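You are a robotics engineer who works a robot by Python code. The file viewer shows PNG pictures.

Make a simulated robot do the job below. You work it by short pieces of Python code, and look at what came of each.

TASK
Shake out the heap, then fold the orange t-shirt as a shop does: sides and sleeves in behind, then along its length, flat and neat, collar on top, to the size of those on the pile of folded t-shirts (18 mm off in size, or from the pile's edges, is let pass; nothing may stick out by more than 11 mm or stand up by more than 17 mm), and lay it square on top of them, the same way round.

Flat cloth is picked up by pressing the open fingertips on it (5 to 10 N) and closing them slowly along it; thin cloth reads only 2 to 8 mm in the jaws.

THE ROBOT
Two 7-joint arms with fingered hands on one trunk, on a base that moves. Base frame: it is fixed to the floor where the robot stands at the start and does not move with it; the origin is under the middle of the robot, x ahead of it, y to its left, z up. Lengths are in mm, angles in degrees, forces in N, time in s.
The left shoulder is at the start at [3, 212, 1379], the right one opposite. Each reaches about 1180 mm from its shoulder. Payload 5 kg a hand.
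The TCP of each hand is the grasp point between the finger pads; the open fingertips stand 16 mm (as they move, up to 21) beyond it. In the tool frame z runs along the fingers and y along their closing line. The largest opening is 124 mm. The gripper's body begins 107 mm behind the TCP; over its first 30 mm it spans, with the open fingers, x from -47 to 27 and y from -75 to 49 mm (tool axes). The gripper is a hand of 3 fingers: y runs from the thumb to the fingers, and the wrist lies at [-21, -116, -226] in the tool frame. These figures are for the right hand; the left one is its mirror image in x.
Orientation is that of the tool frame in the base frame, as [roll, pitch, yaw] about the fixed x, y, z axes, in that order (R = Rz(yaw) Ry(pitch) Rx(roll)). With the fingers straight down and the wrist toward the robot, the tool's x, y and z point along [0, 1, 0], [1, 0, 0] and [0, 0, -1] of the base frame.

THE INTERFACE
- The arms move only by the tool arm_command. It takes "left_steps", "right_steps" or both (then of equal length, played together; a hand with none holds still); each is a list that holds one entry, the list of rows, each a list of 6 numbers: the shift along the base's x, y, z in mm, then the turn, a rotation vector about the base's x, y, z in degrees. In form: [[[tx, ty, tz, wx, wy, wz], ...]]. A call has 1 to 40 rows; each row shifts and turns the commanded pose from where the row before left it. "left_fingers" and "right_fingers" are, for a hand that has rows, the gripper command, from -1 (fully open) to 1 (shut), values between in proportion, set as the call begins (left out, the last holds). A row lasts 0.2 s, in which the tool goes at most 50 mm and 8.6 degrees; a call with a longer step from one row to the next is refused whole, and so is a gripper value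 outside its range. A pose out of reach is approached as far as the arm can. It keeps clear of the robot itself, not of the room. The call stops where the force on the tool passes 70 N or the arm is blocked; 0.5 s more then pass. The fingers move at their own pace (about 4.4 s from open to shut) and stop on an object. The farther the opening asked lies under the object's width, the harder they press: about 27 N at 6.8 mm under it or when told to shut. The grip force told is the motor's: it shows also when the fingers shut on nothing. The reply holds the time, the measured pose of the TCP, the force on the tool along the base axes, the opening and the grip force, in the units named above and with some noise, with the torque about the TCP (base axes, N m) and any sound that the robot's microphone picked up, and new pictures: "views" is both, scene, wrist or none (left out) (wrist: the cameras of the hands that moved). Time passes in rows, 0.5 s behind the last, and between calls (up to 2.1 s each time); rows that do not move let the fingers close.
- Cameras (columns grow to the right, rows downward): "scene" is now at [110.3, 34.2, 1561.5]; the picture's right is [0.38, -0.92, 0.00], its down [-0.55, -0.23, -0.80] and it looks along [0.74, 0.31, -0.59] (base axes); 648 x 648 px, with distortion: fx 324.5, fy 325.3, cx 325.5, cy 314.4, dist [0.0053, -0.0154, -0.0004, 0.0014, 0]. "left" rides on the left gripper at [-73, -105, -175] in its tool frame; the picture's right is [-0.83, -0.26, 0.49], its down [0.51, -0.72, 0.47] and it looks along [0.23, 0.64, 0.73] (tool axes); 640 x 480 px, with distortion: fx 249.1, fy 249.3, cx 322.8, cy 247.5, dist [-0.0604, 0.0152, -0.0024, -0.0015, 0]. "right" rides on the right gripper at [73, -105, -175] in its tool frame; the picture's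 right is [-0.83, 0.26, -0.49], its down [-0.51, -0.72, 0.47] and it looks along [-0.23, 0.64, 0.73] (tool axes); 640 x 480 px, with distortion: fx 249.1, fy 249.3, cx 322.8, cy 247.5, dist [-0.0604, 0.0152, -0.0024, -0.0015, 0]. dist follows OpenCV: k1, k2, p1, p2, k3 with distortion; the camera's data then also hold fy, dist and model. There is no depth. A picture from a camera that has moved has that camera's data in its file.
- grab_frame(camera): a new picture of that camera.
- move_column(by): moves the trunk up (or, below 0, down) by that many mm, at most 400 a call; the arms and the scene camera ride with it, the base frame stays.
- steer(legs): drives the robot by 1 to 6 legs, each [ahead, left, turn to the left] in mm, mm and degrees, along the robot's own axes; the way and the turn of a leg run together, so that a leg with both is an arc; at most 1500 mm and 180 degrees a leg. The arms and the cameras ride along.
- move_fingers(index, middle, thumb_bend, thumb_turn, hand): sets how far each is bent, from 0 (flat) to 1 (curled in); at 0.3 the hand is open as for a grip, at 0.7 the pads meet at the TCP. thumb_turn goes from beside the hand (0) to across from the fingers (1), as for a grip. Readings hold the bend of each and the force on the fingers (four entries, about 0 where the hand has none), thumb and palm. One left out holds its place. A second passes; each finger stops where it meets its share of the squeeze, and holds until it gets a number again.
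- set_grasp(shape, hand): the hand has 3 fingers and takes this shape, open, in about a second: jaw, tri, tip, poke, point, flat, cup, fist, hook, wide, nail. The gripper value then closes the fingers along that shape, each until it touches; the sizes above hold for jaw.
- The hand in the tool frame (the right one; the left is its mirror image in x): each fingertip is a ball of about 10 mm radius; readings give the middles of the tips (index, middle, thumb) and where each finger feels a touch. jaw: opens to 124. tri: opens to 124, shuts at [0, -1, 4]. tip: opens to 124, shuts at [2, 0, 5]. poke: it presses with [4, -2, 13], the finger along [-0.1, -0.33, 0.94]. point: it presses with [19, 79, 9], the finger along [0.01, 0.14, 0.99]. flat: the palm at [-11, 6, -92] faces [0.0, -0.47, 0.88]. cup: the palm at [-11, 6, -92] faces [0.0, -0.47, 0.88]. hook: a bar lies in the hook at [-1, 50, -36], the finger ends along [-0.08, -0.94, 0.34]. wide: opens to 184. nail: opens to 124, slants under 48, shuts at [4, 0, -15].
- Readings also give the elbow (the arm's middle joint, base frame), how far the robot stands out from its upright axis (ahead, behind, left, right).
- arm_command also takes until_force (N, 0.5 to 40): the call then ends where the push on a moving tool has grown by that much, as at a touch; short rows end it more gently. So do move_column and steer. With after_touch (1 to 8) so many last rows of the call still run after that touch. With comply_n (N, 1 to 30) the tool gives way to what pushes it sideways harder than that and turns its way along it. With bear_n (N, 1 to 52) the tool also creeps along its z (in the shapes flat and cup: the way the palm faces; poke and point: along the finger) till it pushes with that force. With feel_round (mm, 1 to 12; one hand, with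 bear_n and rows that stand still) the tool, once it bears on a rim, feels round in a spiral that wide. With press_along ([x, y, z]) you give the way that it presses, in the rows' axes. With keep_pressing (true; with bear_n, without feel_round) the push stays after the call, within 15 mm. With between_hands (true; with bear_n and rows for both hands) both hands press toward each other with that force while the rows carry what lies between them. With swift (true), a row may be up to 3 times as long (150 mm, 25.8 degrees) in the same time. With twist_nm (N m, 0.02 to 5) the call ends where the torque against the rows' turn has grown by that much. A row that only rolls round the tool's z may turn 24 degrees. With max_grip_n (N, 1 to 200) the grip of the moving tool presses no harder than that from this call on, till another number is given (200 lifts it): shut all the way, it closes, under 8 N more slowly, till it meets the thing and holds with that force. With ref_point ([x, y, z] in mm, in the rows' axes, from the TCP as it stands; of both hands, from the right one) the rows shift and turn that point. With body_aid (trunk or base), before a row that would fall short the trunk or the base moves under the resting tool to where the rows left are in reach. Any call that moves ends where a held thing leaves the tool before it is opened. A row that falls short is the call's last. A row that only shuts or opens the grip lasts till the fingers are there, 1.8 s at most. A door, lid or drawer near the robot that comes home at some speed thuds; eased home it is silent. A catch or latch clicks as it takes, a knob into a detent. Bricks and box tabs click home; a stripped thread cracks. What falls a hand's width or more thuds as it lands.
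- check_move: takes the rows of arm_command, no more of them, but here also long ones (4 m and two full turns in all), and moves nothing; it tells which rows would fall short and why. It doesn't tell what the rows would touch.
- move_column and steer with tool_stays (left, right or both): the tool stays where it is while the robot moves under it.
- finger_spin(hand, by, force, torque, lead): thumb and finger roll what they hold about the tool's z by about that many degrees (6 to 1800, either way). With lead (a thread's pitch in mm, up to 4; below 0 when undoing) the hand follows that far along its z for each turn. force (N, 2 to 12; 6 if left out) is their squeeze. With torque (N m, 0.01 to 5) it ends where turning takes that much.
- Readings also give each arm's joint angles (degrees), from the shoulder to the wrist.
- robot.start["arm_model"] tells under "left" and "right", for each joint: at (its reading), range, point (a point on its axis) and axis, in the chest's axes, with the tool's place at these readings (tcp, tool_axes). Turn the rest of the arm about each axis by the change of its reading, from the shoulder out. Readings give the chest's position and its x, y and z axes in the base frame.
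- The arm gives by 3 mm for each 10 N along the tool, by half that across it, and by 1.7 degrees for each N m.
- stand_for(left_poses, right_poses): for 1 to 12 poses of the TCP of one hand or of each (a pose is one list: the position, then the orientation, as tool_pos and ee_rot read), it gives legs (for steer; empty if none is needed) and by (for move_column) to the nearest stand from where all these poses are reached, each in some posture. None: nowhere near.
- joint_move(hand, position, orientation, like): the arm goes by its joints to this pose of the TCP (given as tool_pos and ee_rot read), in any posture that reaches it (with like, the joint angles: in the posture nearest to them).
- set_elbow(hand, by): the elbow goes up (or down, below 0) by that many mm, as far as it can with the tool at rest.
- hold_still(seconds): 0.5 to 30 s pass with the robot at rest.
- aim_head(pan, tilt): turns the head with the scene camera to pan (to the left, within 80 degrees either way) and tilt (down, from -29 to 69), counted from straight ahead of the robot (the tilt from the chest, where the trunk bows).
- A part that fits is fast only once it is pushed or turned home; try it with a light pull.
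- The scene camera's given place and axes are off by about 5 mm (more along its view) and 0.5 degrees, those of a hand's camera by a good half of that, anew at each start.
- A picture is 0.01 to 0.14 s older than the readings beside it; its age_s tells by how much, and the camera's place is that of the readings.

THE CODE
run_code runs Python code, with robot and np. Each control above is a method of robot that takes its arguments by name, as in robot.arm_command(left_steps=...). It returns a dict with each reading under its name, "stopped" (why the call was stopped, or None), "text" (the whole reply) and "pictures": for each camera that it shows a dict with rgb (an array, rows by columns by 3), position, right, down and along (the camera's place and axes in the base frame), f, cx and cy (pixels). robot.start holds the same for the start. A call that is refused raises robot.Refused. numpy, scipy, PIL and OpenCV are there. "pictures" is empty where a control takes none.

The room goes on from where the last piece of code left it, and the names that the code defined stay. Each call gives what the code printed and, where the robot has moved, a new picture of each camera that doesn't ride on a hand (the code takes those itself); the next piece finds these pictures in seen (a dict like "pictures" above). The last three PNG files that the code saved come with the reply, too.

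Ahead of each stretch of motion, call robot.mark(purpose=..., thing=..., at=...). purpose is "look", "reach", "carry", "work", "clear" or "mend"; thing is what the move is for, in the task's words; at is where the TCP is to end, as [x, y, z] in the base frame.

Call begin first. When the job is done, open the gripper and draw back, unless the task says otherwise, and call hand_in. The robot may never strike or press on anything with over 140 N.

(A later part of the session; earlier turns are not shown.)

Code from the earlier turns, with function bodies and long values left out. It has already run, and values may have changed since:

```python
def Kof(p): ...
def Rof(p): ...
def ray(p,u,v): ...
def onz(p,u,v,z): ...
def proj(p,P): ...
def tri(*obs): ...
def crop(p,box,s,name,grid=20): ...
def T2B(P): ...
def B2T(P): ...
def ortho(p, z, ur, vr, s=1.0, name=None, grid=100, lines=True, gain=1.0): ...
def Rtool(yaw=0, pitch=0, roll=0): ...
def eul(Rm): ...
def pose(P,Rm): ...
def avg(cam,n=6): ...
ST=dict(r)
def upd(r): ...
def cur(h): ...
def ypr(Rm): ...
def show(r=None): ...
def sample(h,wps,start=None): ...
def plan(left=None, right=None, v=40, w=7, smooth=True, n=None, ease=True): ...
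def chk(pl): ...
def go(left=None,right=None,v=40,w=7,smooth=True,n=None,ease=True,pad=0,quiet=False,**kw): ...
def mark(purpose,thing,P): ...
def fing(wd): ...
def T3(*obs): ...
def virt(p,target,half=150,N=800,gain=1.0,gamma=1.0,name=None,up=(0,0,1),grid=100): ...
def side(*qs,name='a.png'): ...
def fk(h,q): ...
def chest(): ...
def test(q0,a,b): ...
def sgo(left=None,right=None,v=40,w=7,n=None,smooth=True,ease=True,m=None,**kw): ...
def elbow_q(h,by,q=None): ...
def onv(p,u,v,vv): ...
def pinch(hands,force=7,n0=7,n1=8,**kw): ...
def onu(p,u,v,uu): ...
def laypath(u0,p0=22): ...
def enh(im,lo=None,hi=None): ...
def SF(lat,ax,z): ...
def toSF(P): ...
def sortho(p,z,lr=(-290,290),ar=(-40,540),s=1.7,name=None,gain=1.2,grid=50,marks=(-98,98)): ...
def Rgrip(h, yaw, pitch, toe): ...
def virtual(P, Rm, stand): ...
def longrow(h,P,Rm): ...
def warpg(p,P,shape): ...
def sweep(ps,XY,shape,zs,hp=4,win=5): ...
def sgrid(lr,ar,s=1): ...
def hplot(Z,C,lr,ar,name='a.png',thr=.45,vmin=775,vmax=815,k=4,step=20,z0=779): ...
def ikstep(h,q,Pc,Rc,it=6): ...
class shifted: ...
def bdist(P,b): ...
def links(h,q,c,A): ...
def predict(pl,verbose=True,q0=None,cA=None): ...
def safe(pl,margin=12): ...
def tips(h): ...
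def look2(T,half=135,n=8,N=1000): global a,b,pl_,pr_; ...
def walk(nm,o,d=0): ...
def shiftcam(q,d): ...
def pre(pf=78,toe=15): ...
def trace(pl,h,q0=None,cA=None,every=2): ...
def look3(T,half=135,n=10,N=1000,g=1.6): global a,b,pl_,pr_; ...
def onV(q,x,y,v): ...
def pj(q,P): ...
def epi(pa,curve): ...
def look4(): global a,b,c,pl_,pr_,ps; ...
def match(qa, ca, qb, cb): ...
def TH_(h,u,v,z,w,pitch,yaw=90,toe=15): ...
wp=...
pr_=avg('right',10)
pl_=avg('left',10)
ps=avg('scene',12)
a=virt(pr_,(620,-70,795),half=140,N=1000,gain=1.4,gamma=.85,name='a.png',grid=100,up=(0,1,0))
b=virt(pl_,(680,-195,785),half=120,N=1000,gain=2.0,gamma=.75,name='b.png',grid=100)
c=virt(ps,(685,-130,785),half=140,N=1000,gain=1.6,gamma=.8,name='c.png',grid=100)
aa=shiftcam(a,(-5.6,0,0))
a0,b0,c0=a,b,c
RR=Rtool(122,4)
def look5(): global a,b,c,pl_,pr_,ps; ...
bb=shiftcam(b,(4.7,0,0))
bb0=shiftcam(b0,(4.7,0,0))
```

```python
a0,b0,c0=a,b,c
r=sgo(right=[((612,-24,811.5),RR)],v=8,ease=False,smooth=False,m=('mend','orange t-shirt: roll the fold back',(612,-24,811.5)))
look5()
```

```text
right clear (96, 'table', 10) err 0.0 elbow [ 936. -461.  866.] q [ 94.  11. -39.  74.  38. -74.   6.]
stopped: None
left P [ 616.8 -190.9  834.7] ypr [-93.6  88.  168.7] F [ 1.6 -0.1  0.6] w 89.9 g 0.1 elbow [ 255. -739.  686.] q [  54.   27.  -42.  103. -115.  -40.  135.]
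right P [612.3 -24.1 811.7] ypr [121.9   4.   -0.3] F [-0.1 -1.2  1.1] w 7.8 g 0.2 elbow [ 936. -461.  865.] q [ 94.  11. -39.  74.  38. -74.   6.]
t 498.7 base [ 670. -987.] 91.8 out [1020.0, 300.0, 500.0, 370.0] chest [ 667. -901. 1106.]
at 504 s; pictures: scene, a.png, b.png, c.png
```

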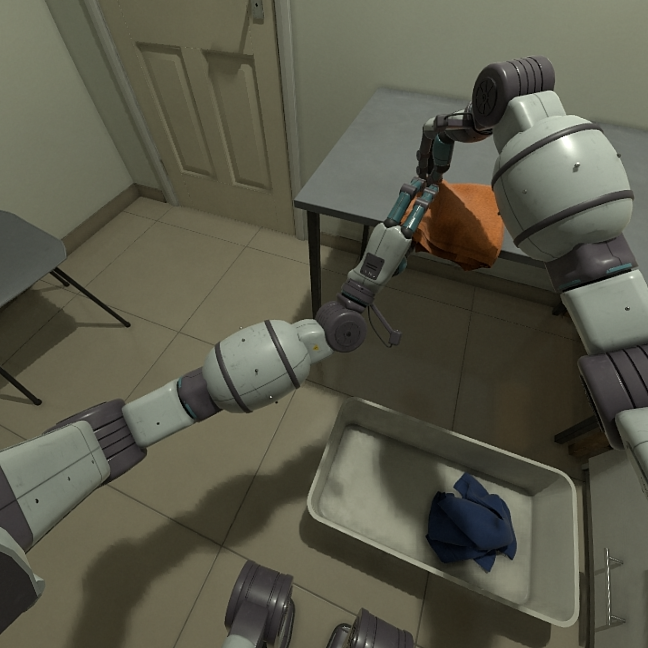

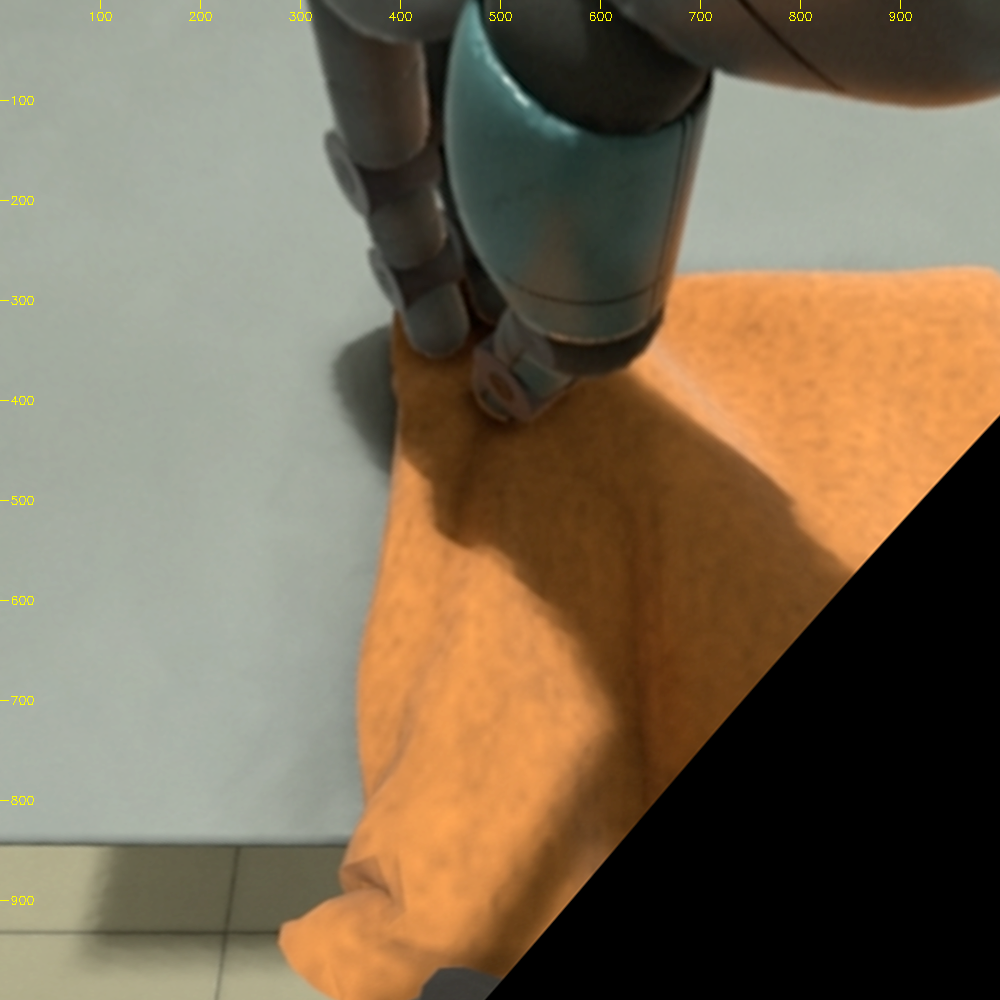

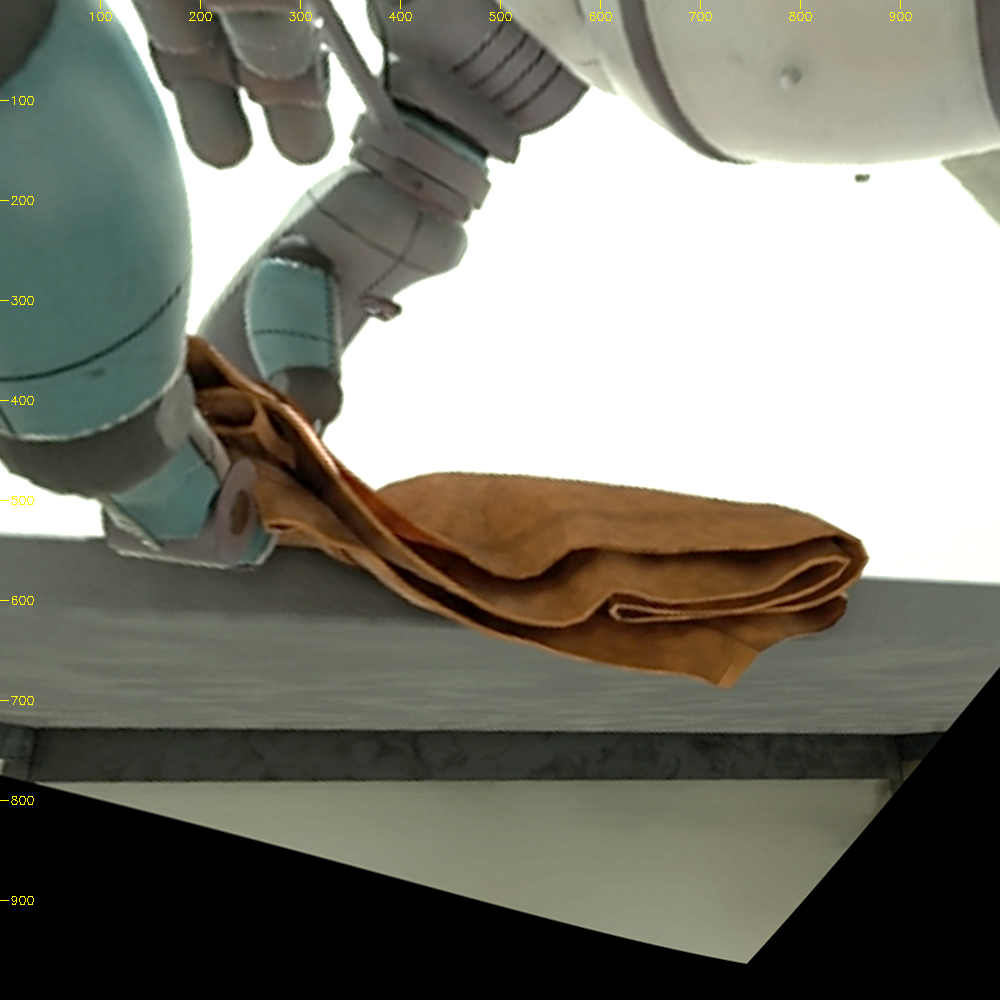

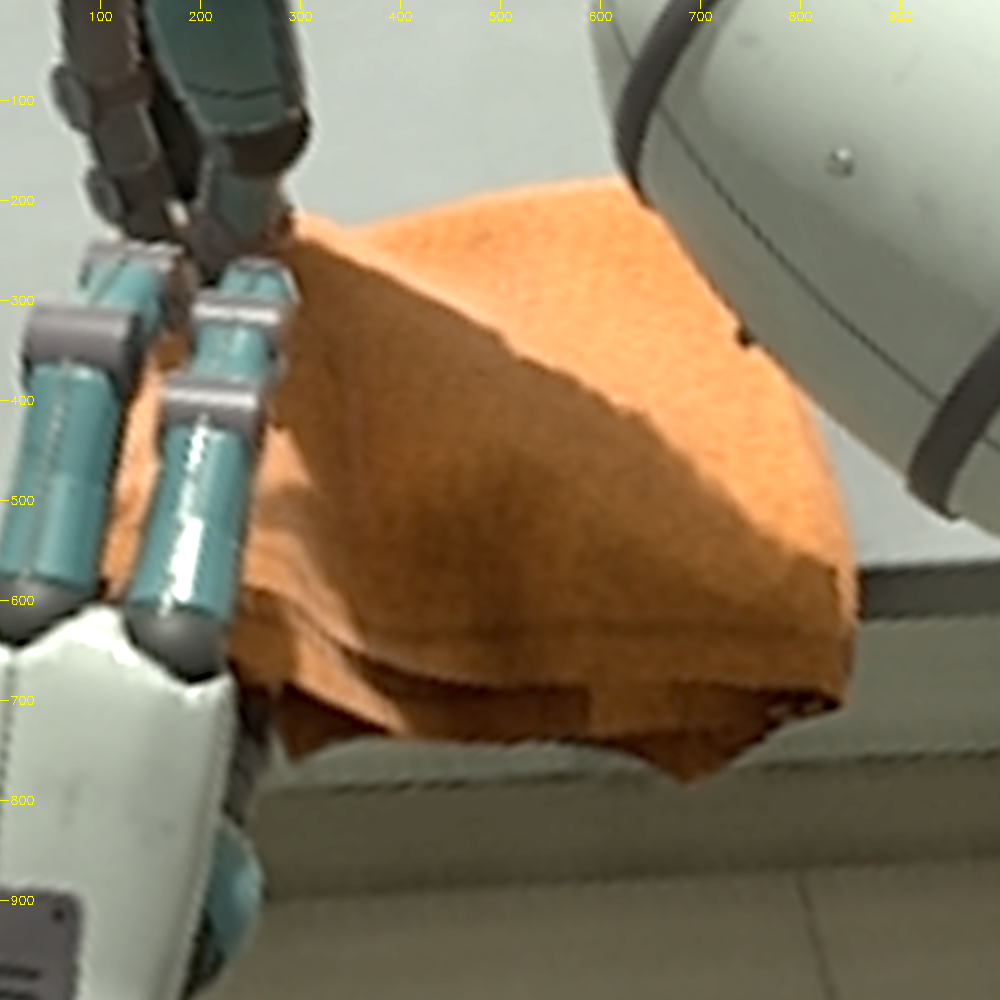

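```python
bb=shiftcam(b,(4.7,0,0));aa=shiftcam(a,(-5.6,0,0))
print('2nd');match(c,[(250,690),(290,685),(340,700),(400,730)],bb,[(190,345),(215,372),(260,410),(300,450),(340,500),(400,560),(480,615)])
print('top');match(c,[(245,590),(290,605),(350,650),(450,685)],bb,[(192,335),(230,368),(280,395),(330,450),(380,500),(450,555),(520,578)])
print('tipL',T3((bb,272,527),(c,295,762)))
print('tipR',T3((bb,728,688),(c,693,785)))
print('rc',T3((bb,865,550),(c,842,700)))
for z in (785,800,810): print(z,[B2T(onz(aa,*xy,z)).round().tolist()[:2] for xy in [(395,320),(390,500),(358,700),(365,805),(342,875),(280,935),(330,995)]])
A=virt(pr_,(605,-170,800),half=60,N=800,gain=1.5,gamma=.8,name='a.png',grid=100,up=(0,1,0))
B=virt(pl_,(630,-205,795),half=50,N=800,gain=2.8,gamma=.75,name='b.png',grid=100)
C=virt(ps,(630,-190,790),half=70,N=800,gain=2.0,gamma=.8,name='c.png',grid=100)
```

```text
2nd
(250, 690) (array([ 616.3, -227.2,  801.6]), [0.6, 0.6])
(290, 685) (array([ 625.3, -219.8,  796.3]), [0.0, 0.0])
(340, 700) (array([ 637.7, -215.5,  786.9]), [0.0, 0.0])
(400, 730) (array([ 652.7, -211. ,  772.1]), [0.0, 0.0])
top
(245, 590) (array([ 615.2, -203.4,  814.1]), [0.0, 0.0])
(290, 605) (array([ 626.3, -201.8,  807.5]), [0.0, 0.0])
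(350, 650) (array([ 640.8, -204.8,  794.4]), [0.0, 0.0])
(450, 685) (array([ 666.5, -197.2,  774.7]), [0.0, 0.0])
tipL (array([ 629.9, -216.8,  768.7]), [4.6, 4.6])
tipR (array([ 732.5, -205.2,  741.2]), [1.7, 1.7])
rc (array([ 768.8, -210.5,  773.2]), [1.0, 1.0])
785 [[580.0, 2.0], [583.0, -66.0], [578.0, -123.0], [582.0, -148.0], [578.0, -164.0], [565.0, -176.0], [578.0, -187.0]]
800 [[582.0, -11.0], [584.0, -73.0], [580.0, -126.0], [584.0, -150.0], [580.0, -163.0], [569.0, -174.0], [580.0, -185.0]]
810 [[583.0, -20.0], [586.0, -78.0], [582.0, -128.0], [585.0, -150.0], [582.0, -163.0], [571.0, -174.0], [581.0, -184.0]]
at 504 s; pictures: a.png, b.png, c.png
```

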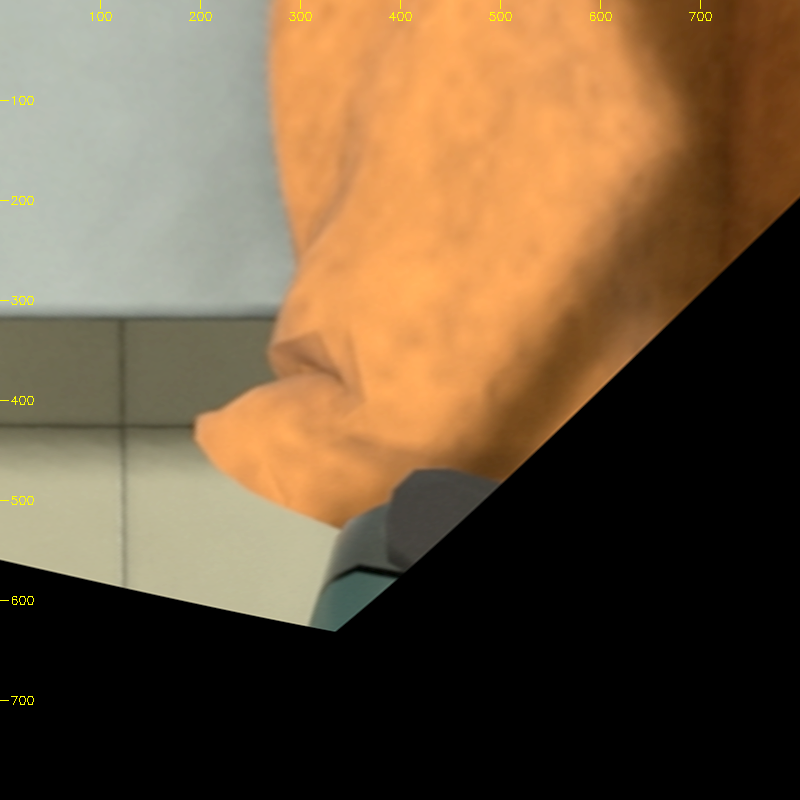

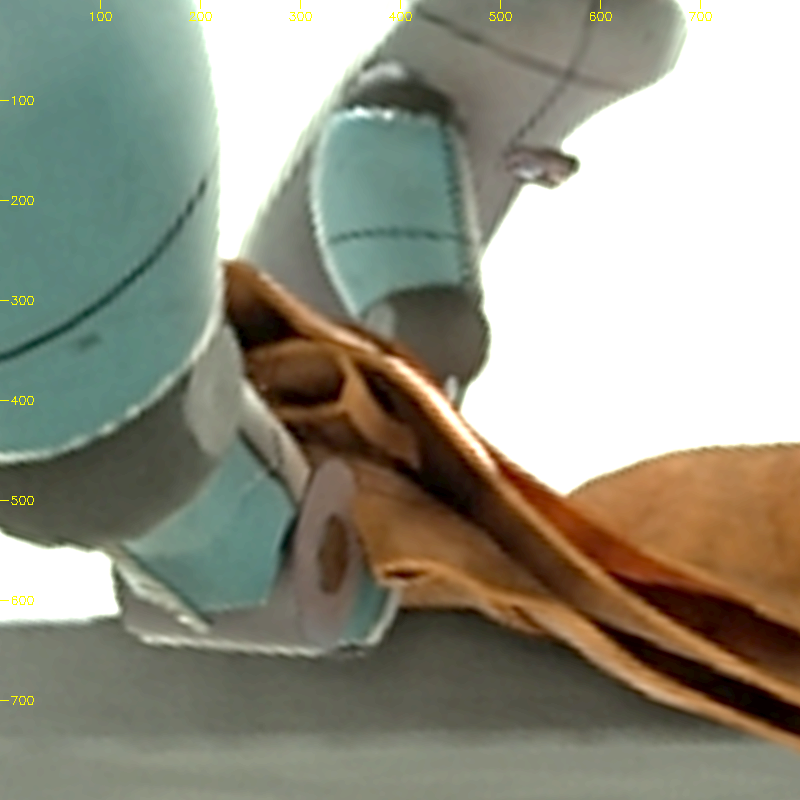

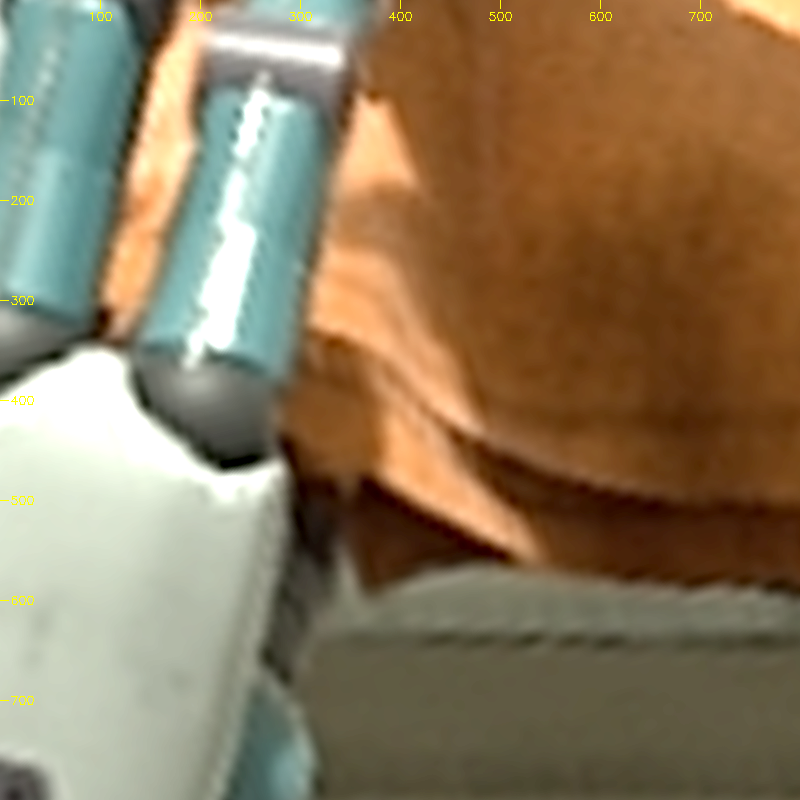

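```python
a0,b0,c0=a,b,c
r=sgo(right=[((612,-26,832),RR),((611,-66,830),RR),((611,-68,813),RR),((615,-54,813),RR),((620,-52,835),RR),((748,-50,838),RR),((750,-50,812.5),RR),((756,-35,812.5),RR),((757,-45,860),RR)],v=20,ease=False,smooth=False,n=38,m=('mend','orange t-shirt: roll the fold back',(757,-45,860)))
pr_=avg('right',10);pl_=avg('left',10);ps=avg('scene',12)
a=virt(pr_,(680,-90,795),half=150,N=1000,gain=1.4,gamma=.85,name='a.png',grid=100,up=(0,1,0))
b=virt(pl_,(680,-195,785),half=120,N=1000,gain=2.0,gamma=.75,name='b.png',grid=100)
c=virt(ps,(685,-130,785),half=140,N=1000,gain=1.6,gamma=.8,name='c.png',grid=100)
```

```text
right clear (97, 'table', 10) err 0.0 elbow [1037. -486.  870.] q [ 92.  23. -33.  83.  47. -80.   1.]
stopped: stopped in row 4 (right hand): the held thing left the tool; the commanded pose is now the measured one
left P [ 616.8 -190.9  834.8] ypr [-93.6  88.  168.7] F [ 1.3 -0.1  0.5] w 89.9 g 0.0 elbow [ 255. -739.  686.] q [  54.   27.  -43.  103. -115.  -40.  135.]
right P [611.2 -36.2 831.1] ypr [121.8   4.3   0.2] F [-0.1 -0.5  0.7] w 8.7 g 0.1 elbow [ 941. -461.  866.] q [ 94.  12. -39.  77.  38. -77.   8.]
t 507.2 base [ 670. -987.] 91.8 out [1010.0, 300.0, 500.0, 380.0] chest [ 667. -901. 1106.]
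at 510 s; pictures: scene, a.png, b.png, c.png
```

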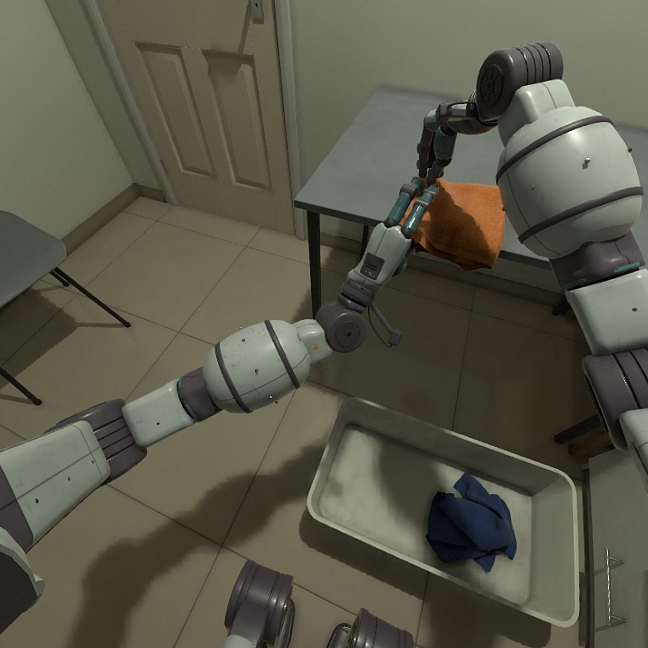

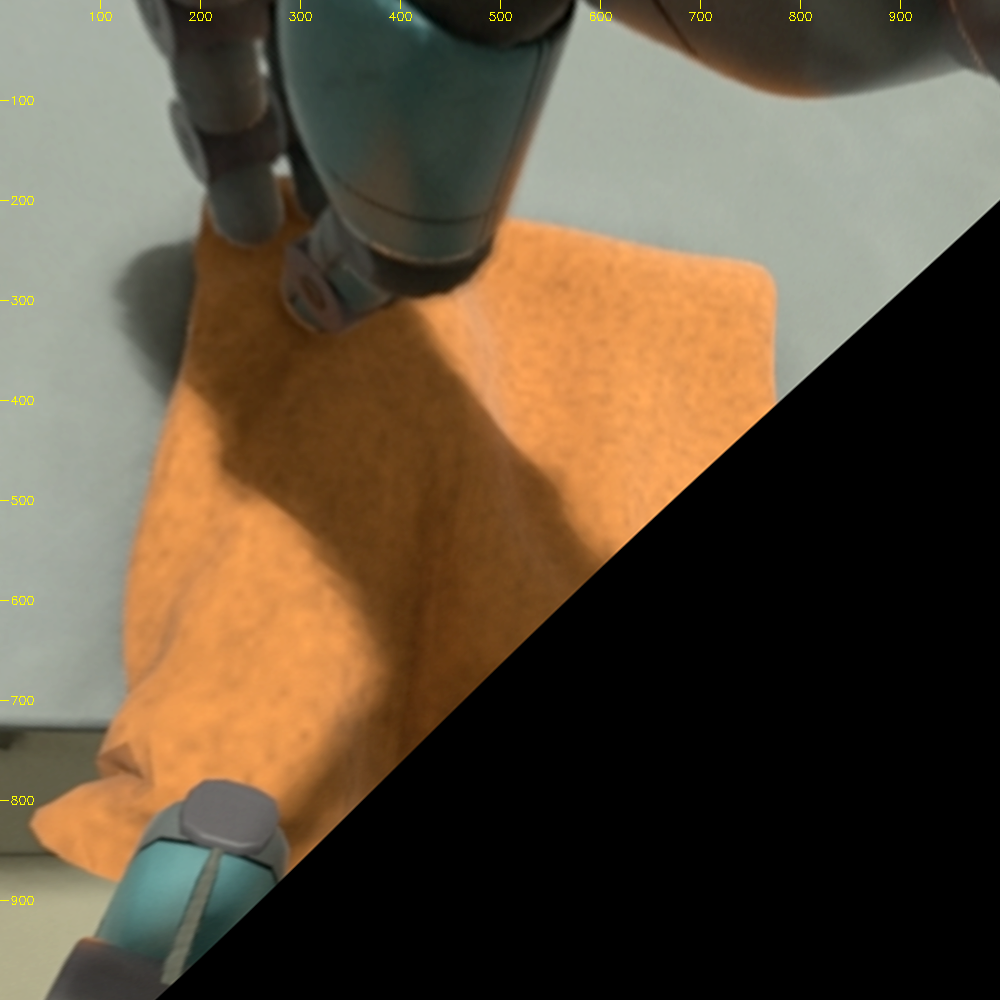

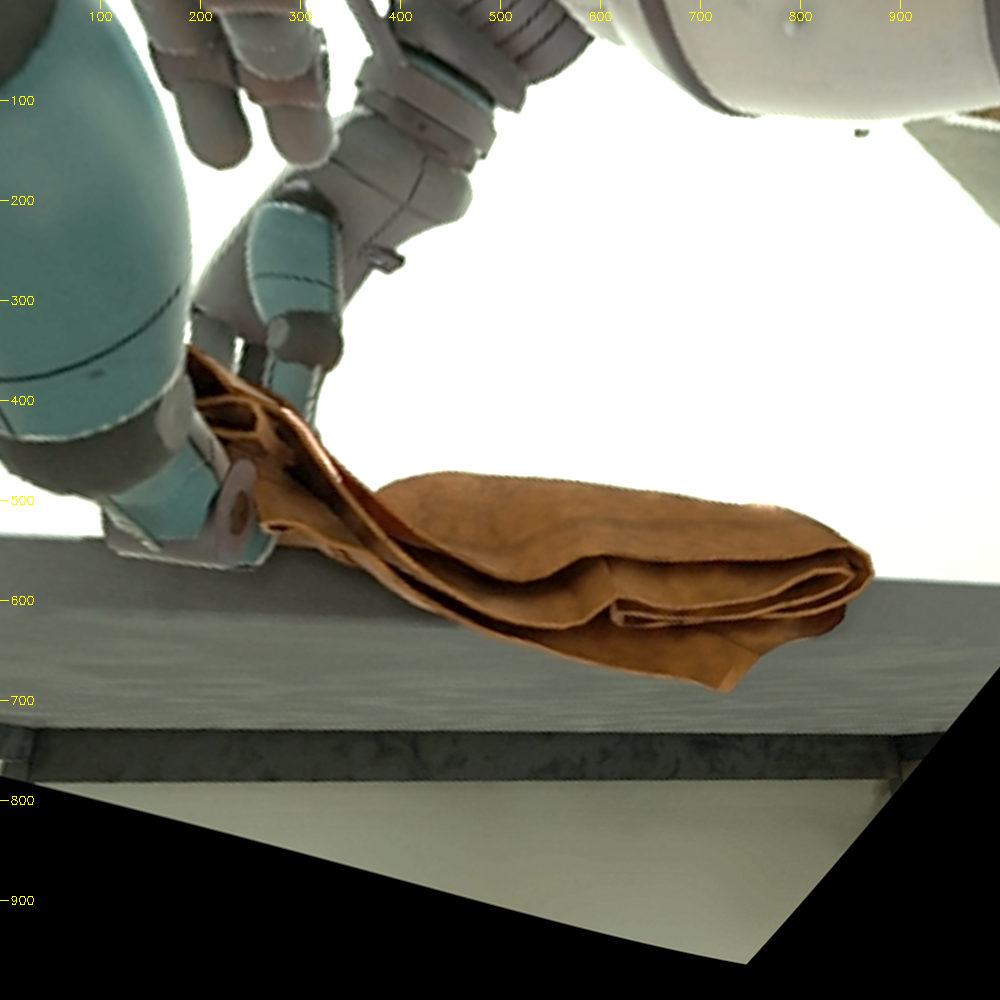

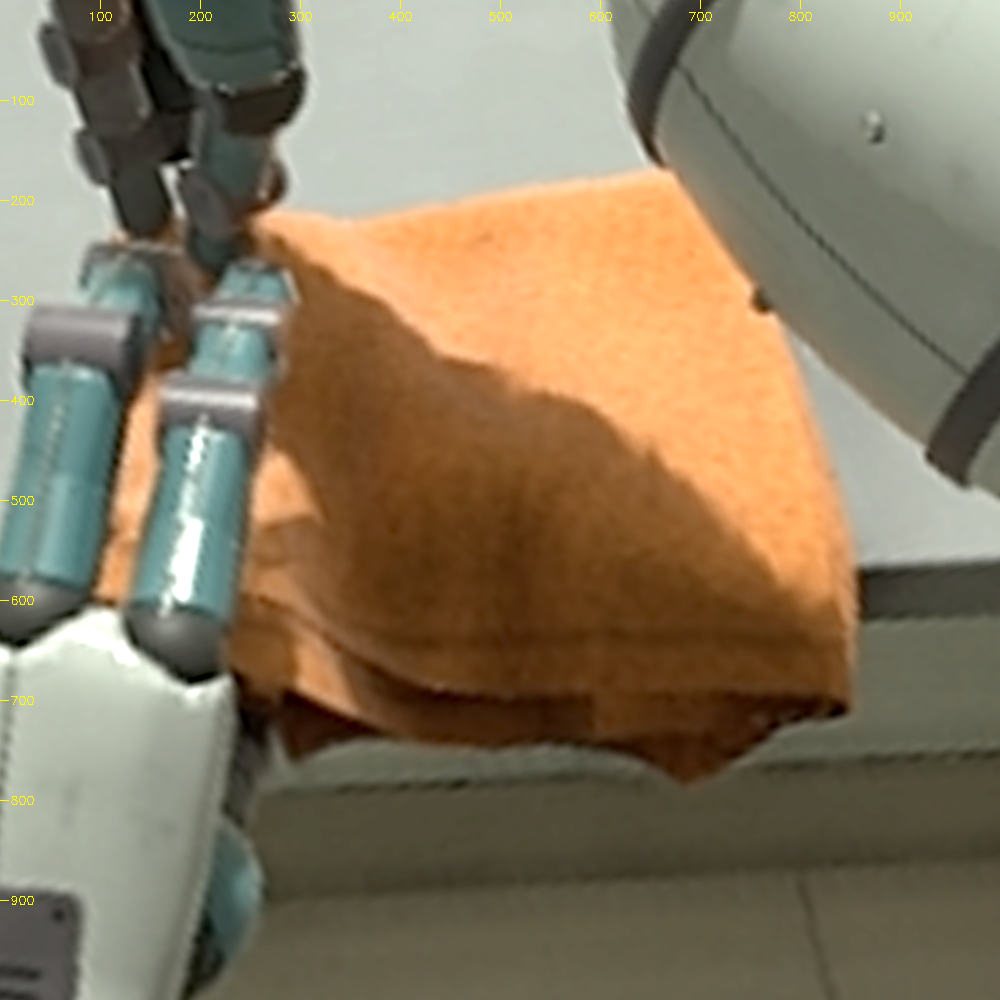

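```python
def run_wp(h,wps,R,v,m):
    # runs through waypoints; goes on after a 'held thing left' stop
    r=sgo(**{h:[(p,R) for p in wps]},v=v,ease=False,smooth=False,m=m,quiet=True)
    print(r['stopped'] if r else None,cur(h)[0].round(1),B2T(np.array(ST[h+'_contact_force'])).round(1));return r
M=lambda P:('mend','orange t-shirt: roll the fold back',P)
r=run_wp('right',[(611,-66,830),(611,-68,813)],RR,16,M((611,-68,813)))
r=run_wp('right',[(615,-54,813)],RR,7,M((615,-54,813)))
r=run_wp('right',[(620,-52,835)],RR,14,M((620,-52,835)))
if cur('right')[0][2]>825:
    r=run_wp('right',[(744,-50,838),(750,-50,812.5)],RR,30,M((750,-50,812.5)))
pr_=avg('right',10);pl_=avg('left',10);ps=avg('scene',12)
a=virt(pr_,(680,-90,795),half=150,N=1000,gain=1.4,gamma=.85,name='a.png',grid=100,up=(0,1,0))
b=virt(pl_,(680,-195,785),half=120,N=1000,gain=2.0,gamma=.75,name='b.png',grid=100)
c=virt(ps,(685,-130,785),half=140,N=1000,gain=1.6,gamma=.8,name='c.png',grid=100)
```

```text
right clear (97, 'table', 10) err 0.0 elbow [ 955. -477.  843.] q [ 90.  13. -39.  83.  37. -78.  10.]
None [610.8 -68.1 813.4] [-0.4 -0.1  1. ]
right clear (97, 'table', 10) err 0.0 elbow [ 951. -473.  849.] q [ 91.  13. -39.  81.  37. -77.   9.]
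None [615.4 -53.4 812.7] [-0.6 -0.8  1. ]
right clear (107, 'table', 10) err 0.0 elbow [ 953. -468.  859.] q [ 92.  13. -38.  81.  38. -79.   8.]
None [620.1 -51.9 834.8] [-0.5 -0.2  0.2]
right clear (97, 'table', 10) err 0.0 elbow [1034. -501.  844.] q [ 88.  23. -33.  84.  45. -77.   1.]
None [749.8 -50.1 812.3] [-0.4 -0.2  0.5]
at 515 s; pictures: scene, a.png, b.png, c.png
```

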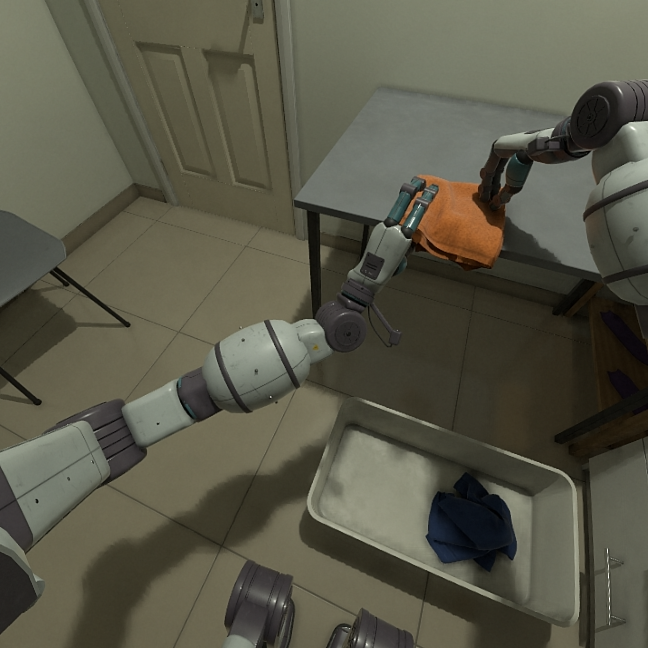

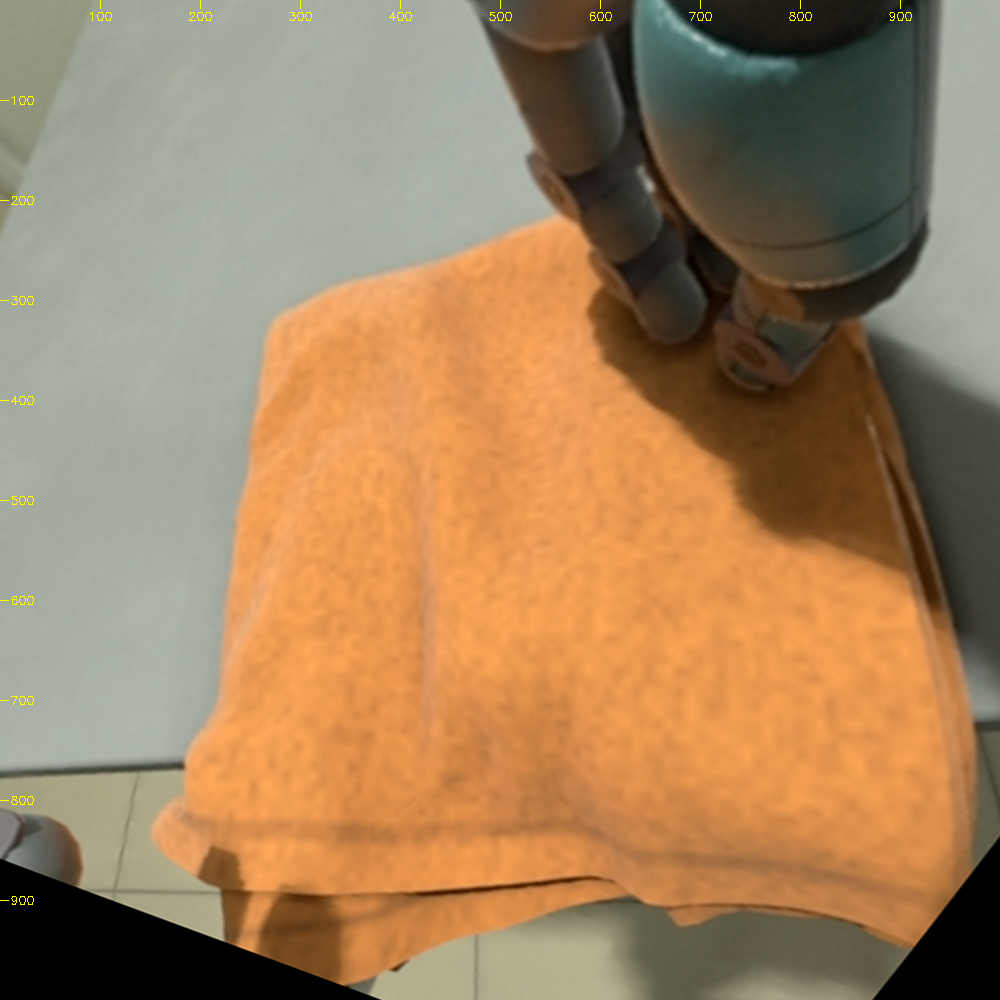

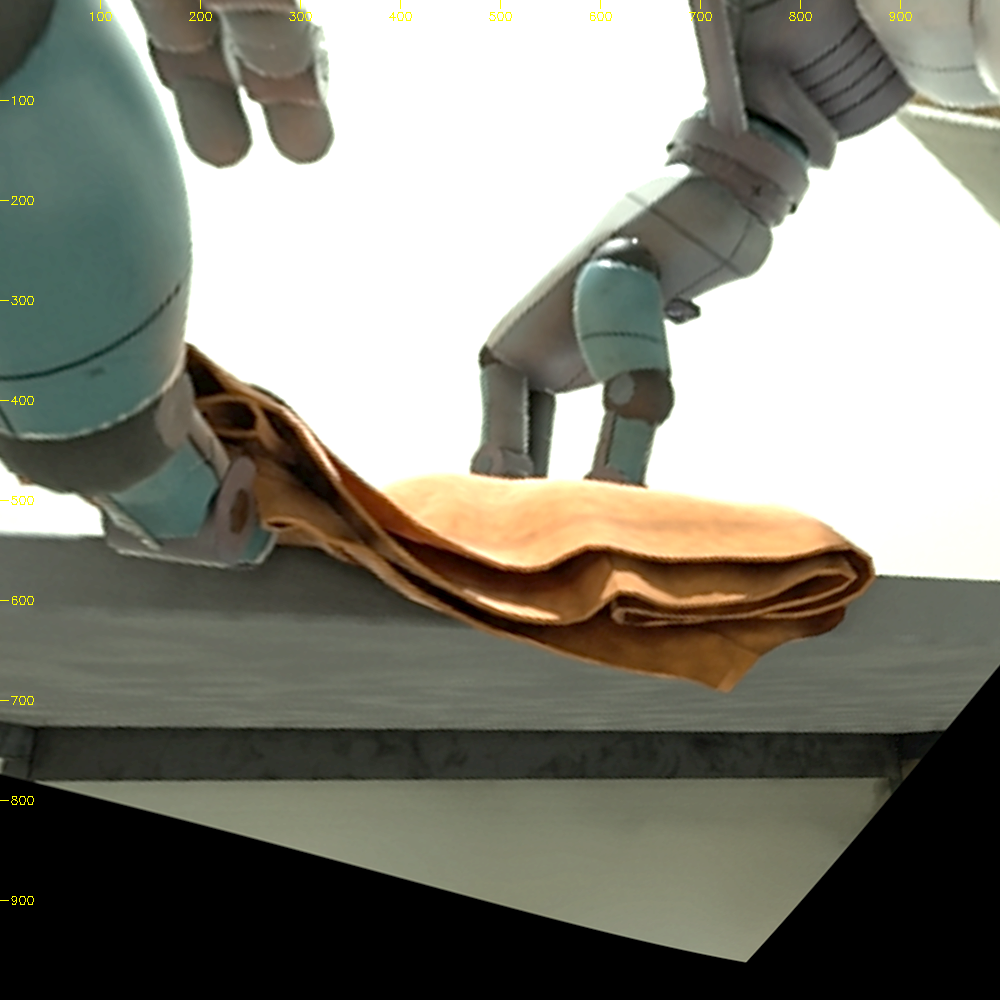

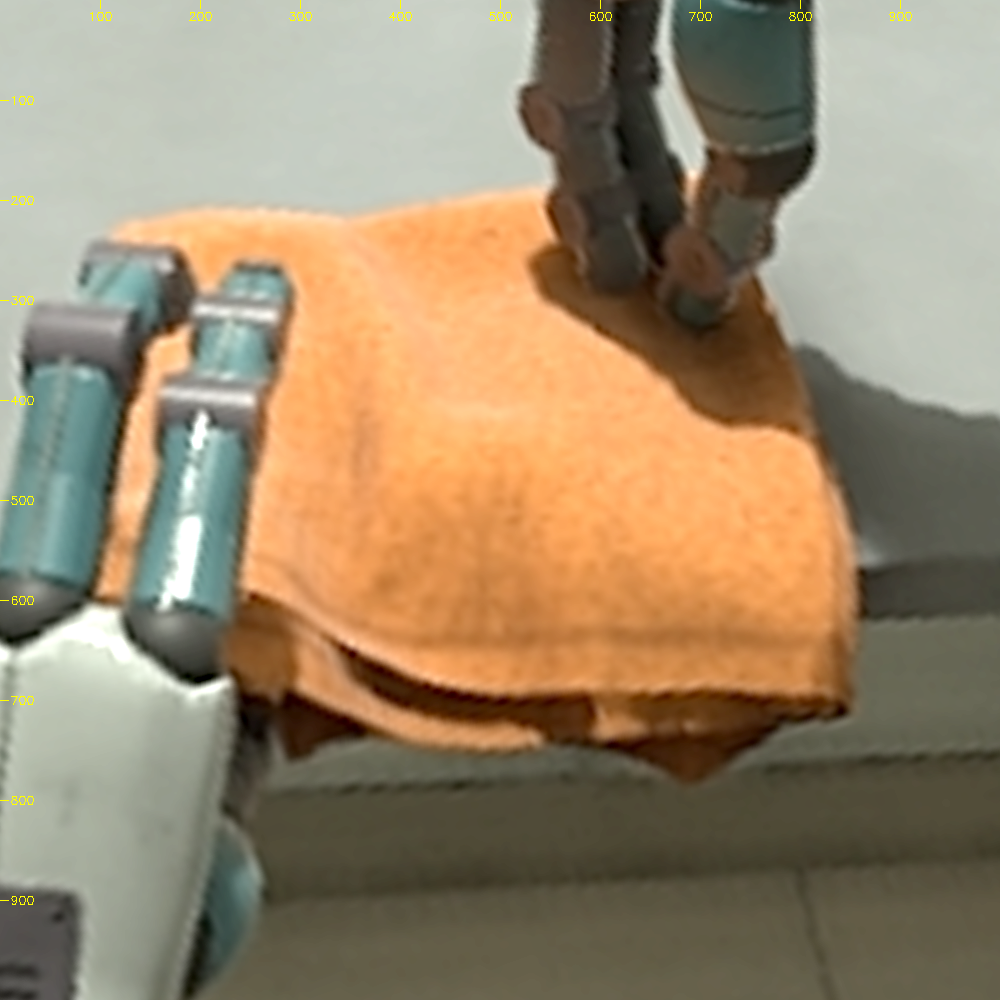

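```python
aa=shiftcam(a,(-5.6,0,0))
for z in (790,800): print(z,[B2T(onz(aa,*xy,z)).round().tolist()[:2] for xy in [(272,320),(440,262),(560,215),(220,700),(152,835),(220,888),(400,893),(600,880),(235,940),(345,985),(450,940),(975,730),(950,730),(910,945)]])
a0,b0,c0=a,b,c
r=run_wp('right',[(751,-47,811),(757,-31,811)],RR,7,M((757,-31,811)))
pr_=avg('right',10);pl_=avg('left',10);ps=avg('scene',12)
a=virt(pr_,(680,-90,795),half=150,N=1000,gain=1.4,gamma=.85,name='a.png',grid=100,up=(0,1,0))
b=virt(pl_,(680,-195,785),half=120,N=1000,gain=2.0,gamma=.75,name='b.png',grid=100)
c=virt(ps,(685,-130,785),half=140,N=1000,gain=1.6,gamma=.8,name='c.png',grid=100)
```

```text
790 [[572.0, 13.0], [648.0, 19.0], [696.0, 25.0], [578.0, -141.0], [561.0, -180.0], [589.0, -194.0], [645.0, -194.0], [698.0, -191.0], [596.0, -206.0], [631.0, -215.0], [660.0, -204.0], [782.0, -162.0], [777.0, -162.0], [760.0, -202.0]]
800 [[581.0, 3.0], [653.0, 8.0], [699.0, 14.0], [586.0, -144.0], [570.0, -180.0], [597.0, -194.0], [650.0, -194.0], [700.0, -191.0], [604.0, -205.0], [637.0, -213.0], [664.0, -204.0], [780.0, -163.0], [776.0, -163.0], [760.0, -202.0]]
right clear (95, 'table', 10) err 0.0 elbow [1031. -493.  852.] q [ 90.  22. -33.  80.  46. -76.  -1.]
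None [756.6 -32.1 811.8] [-0.7 -1.   1.4]
at 517 s; pictures: scene, a.png, b.png, c.png
```

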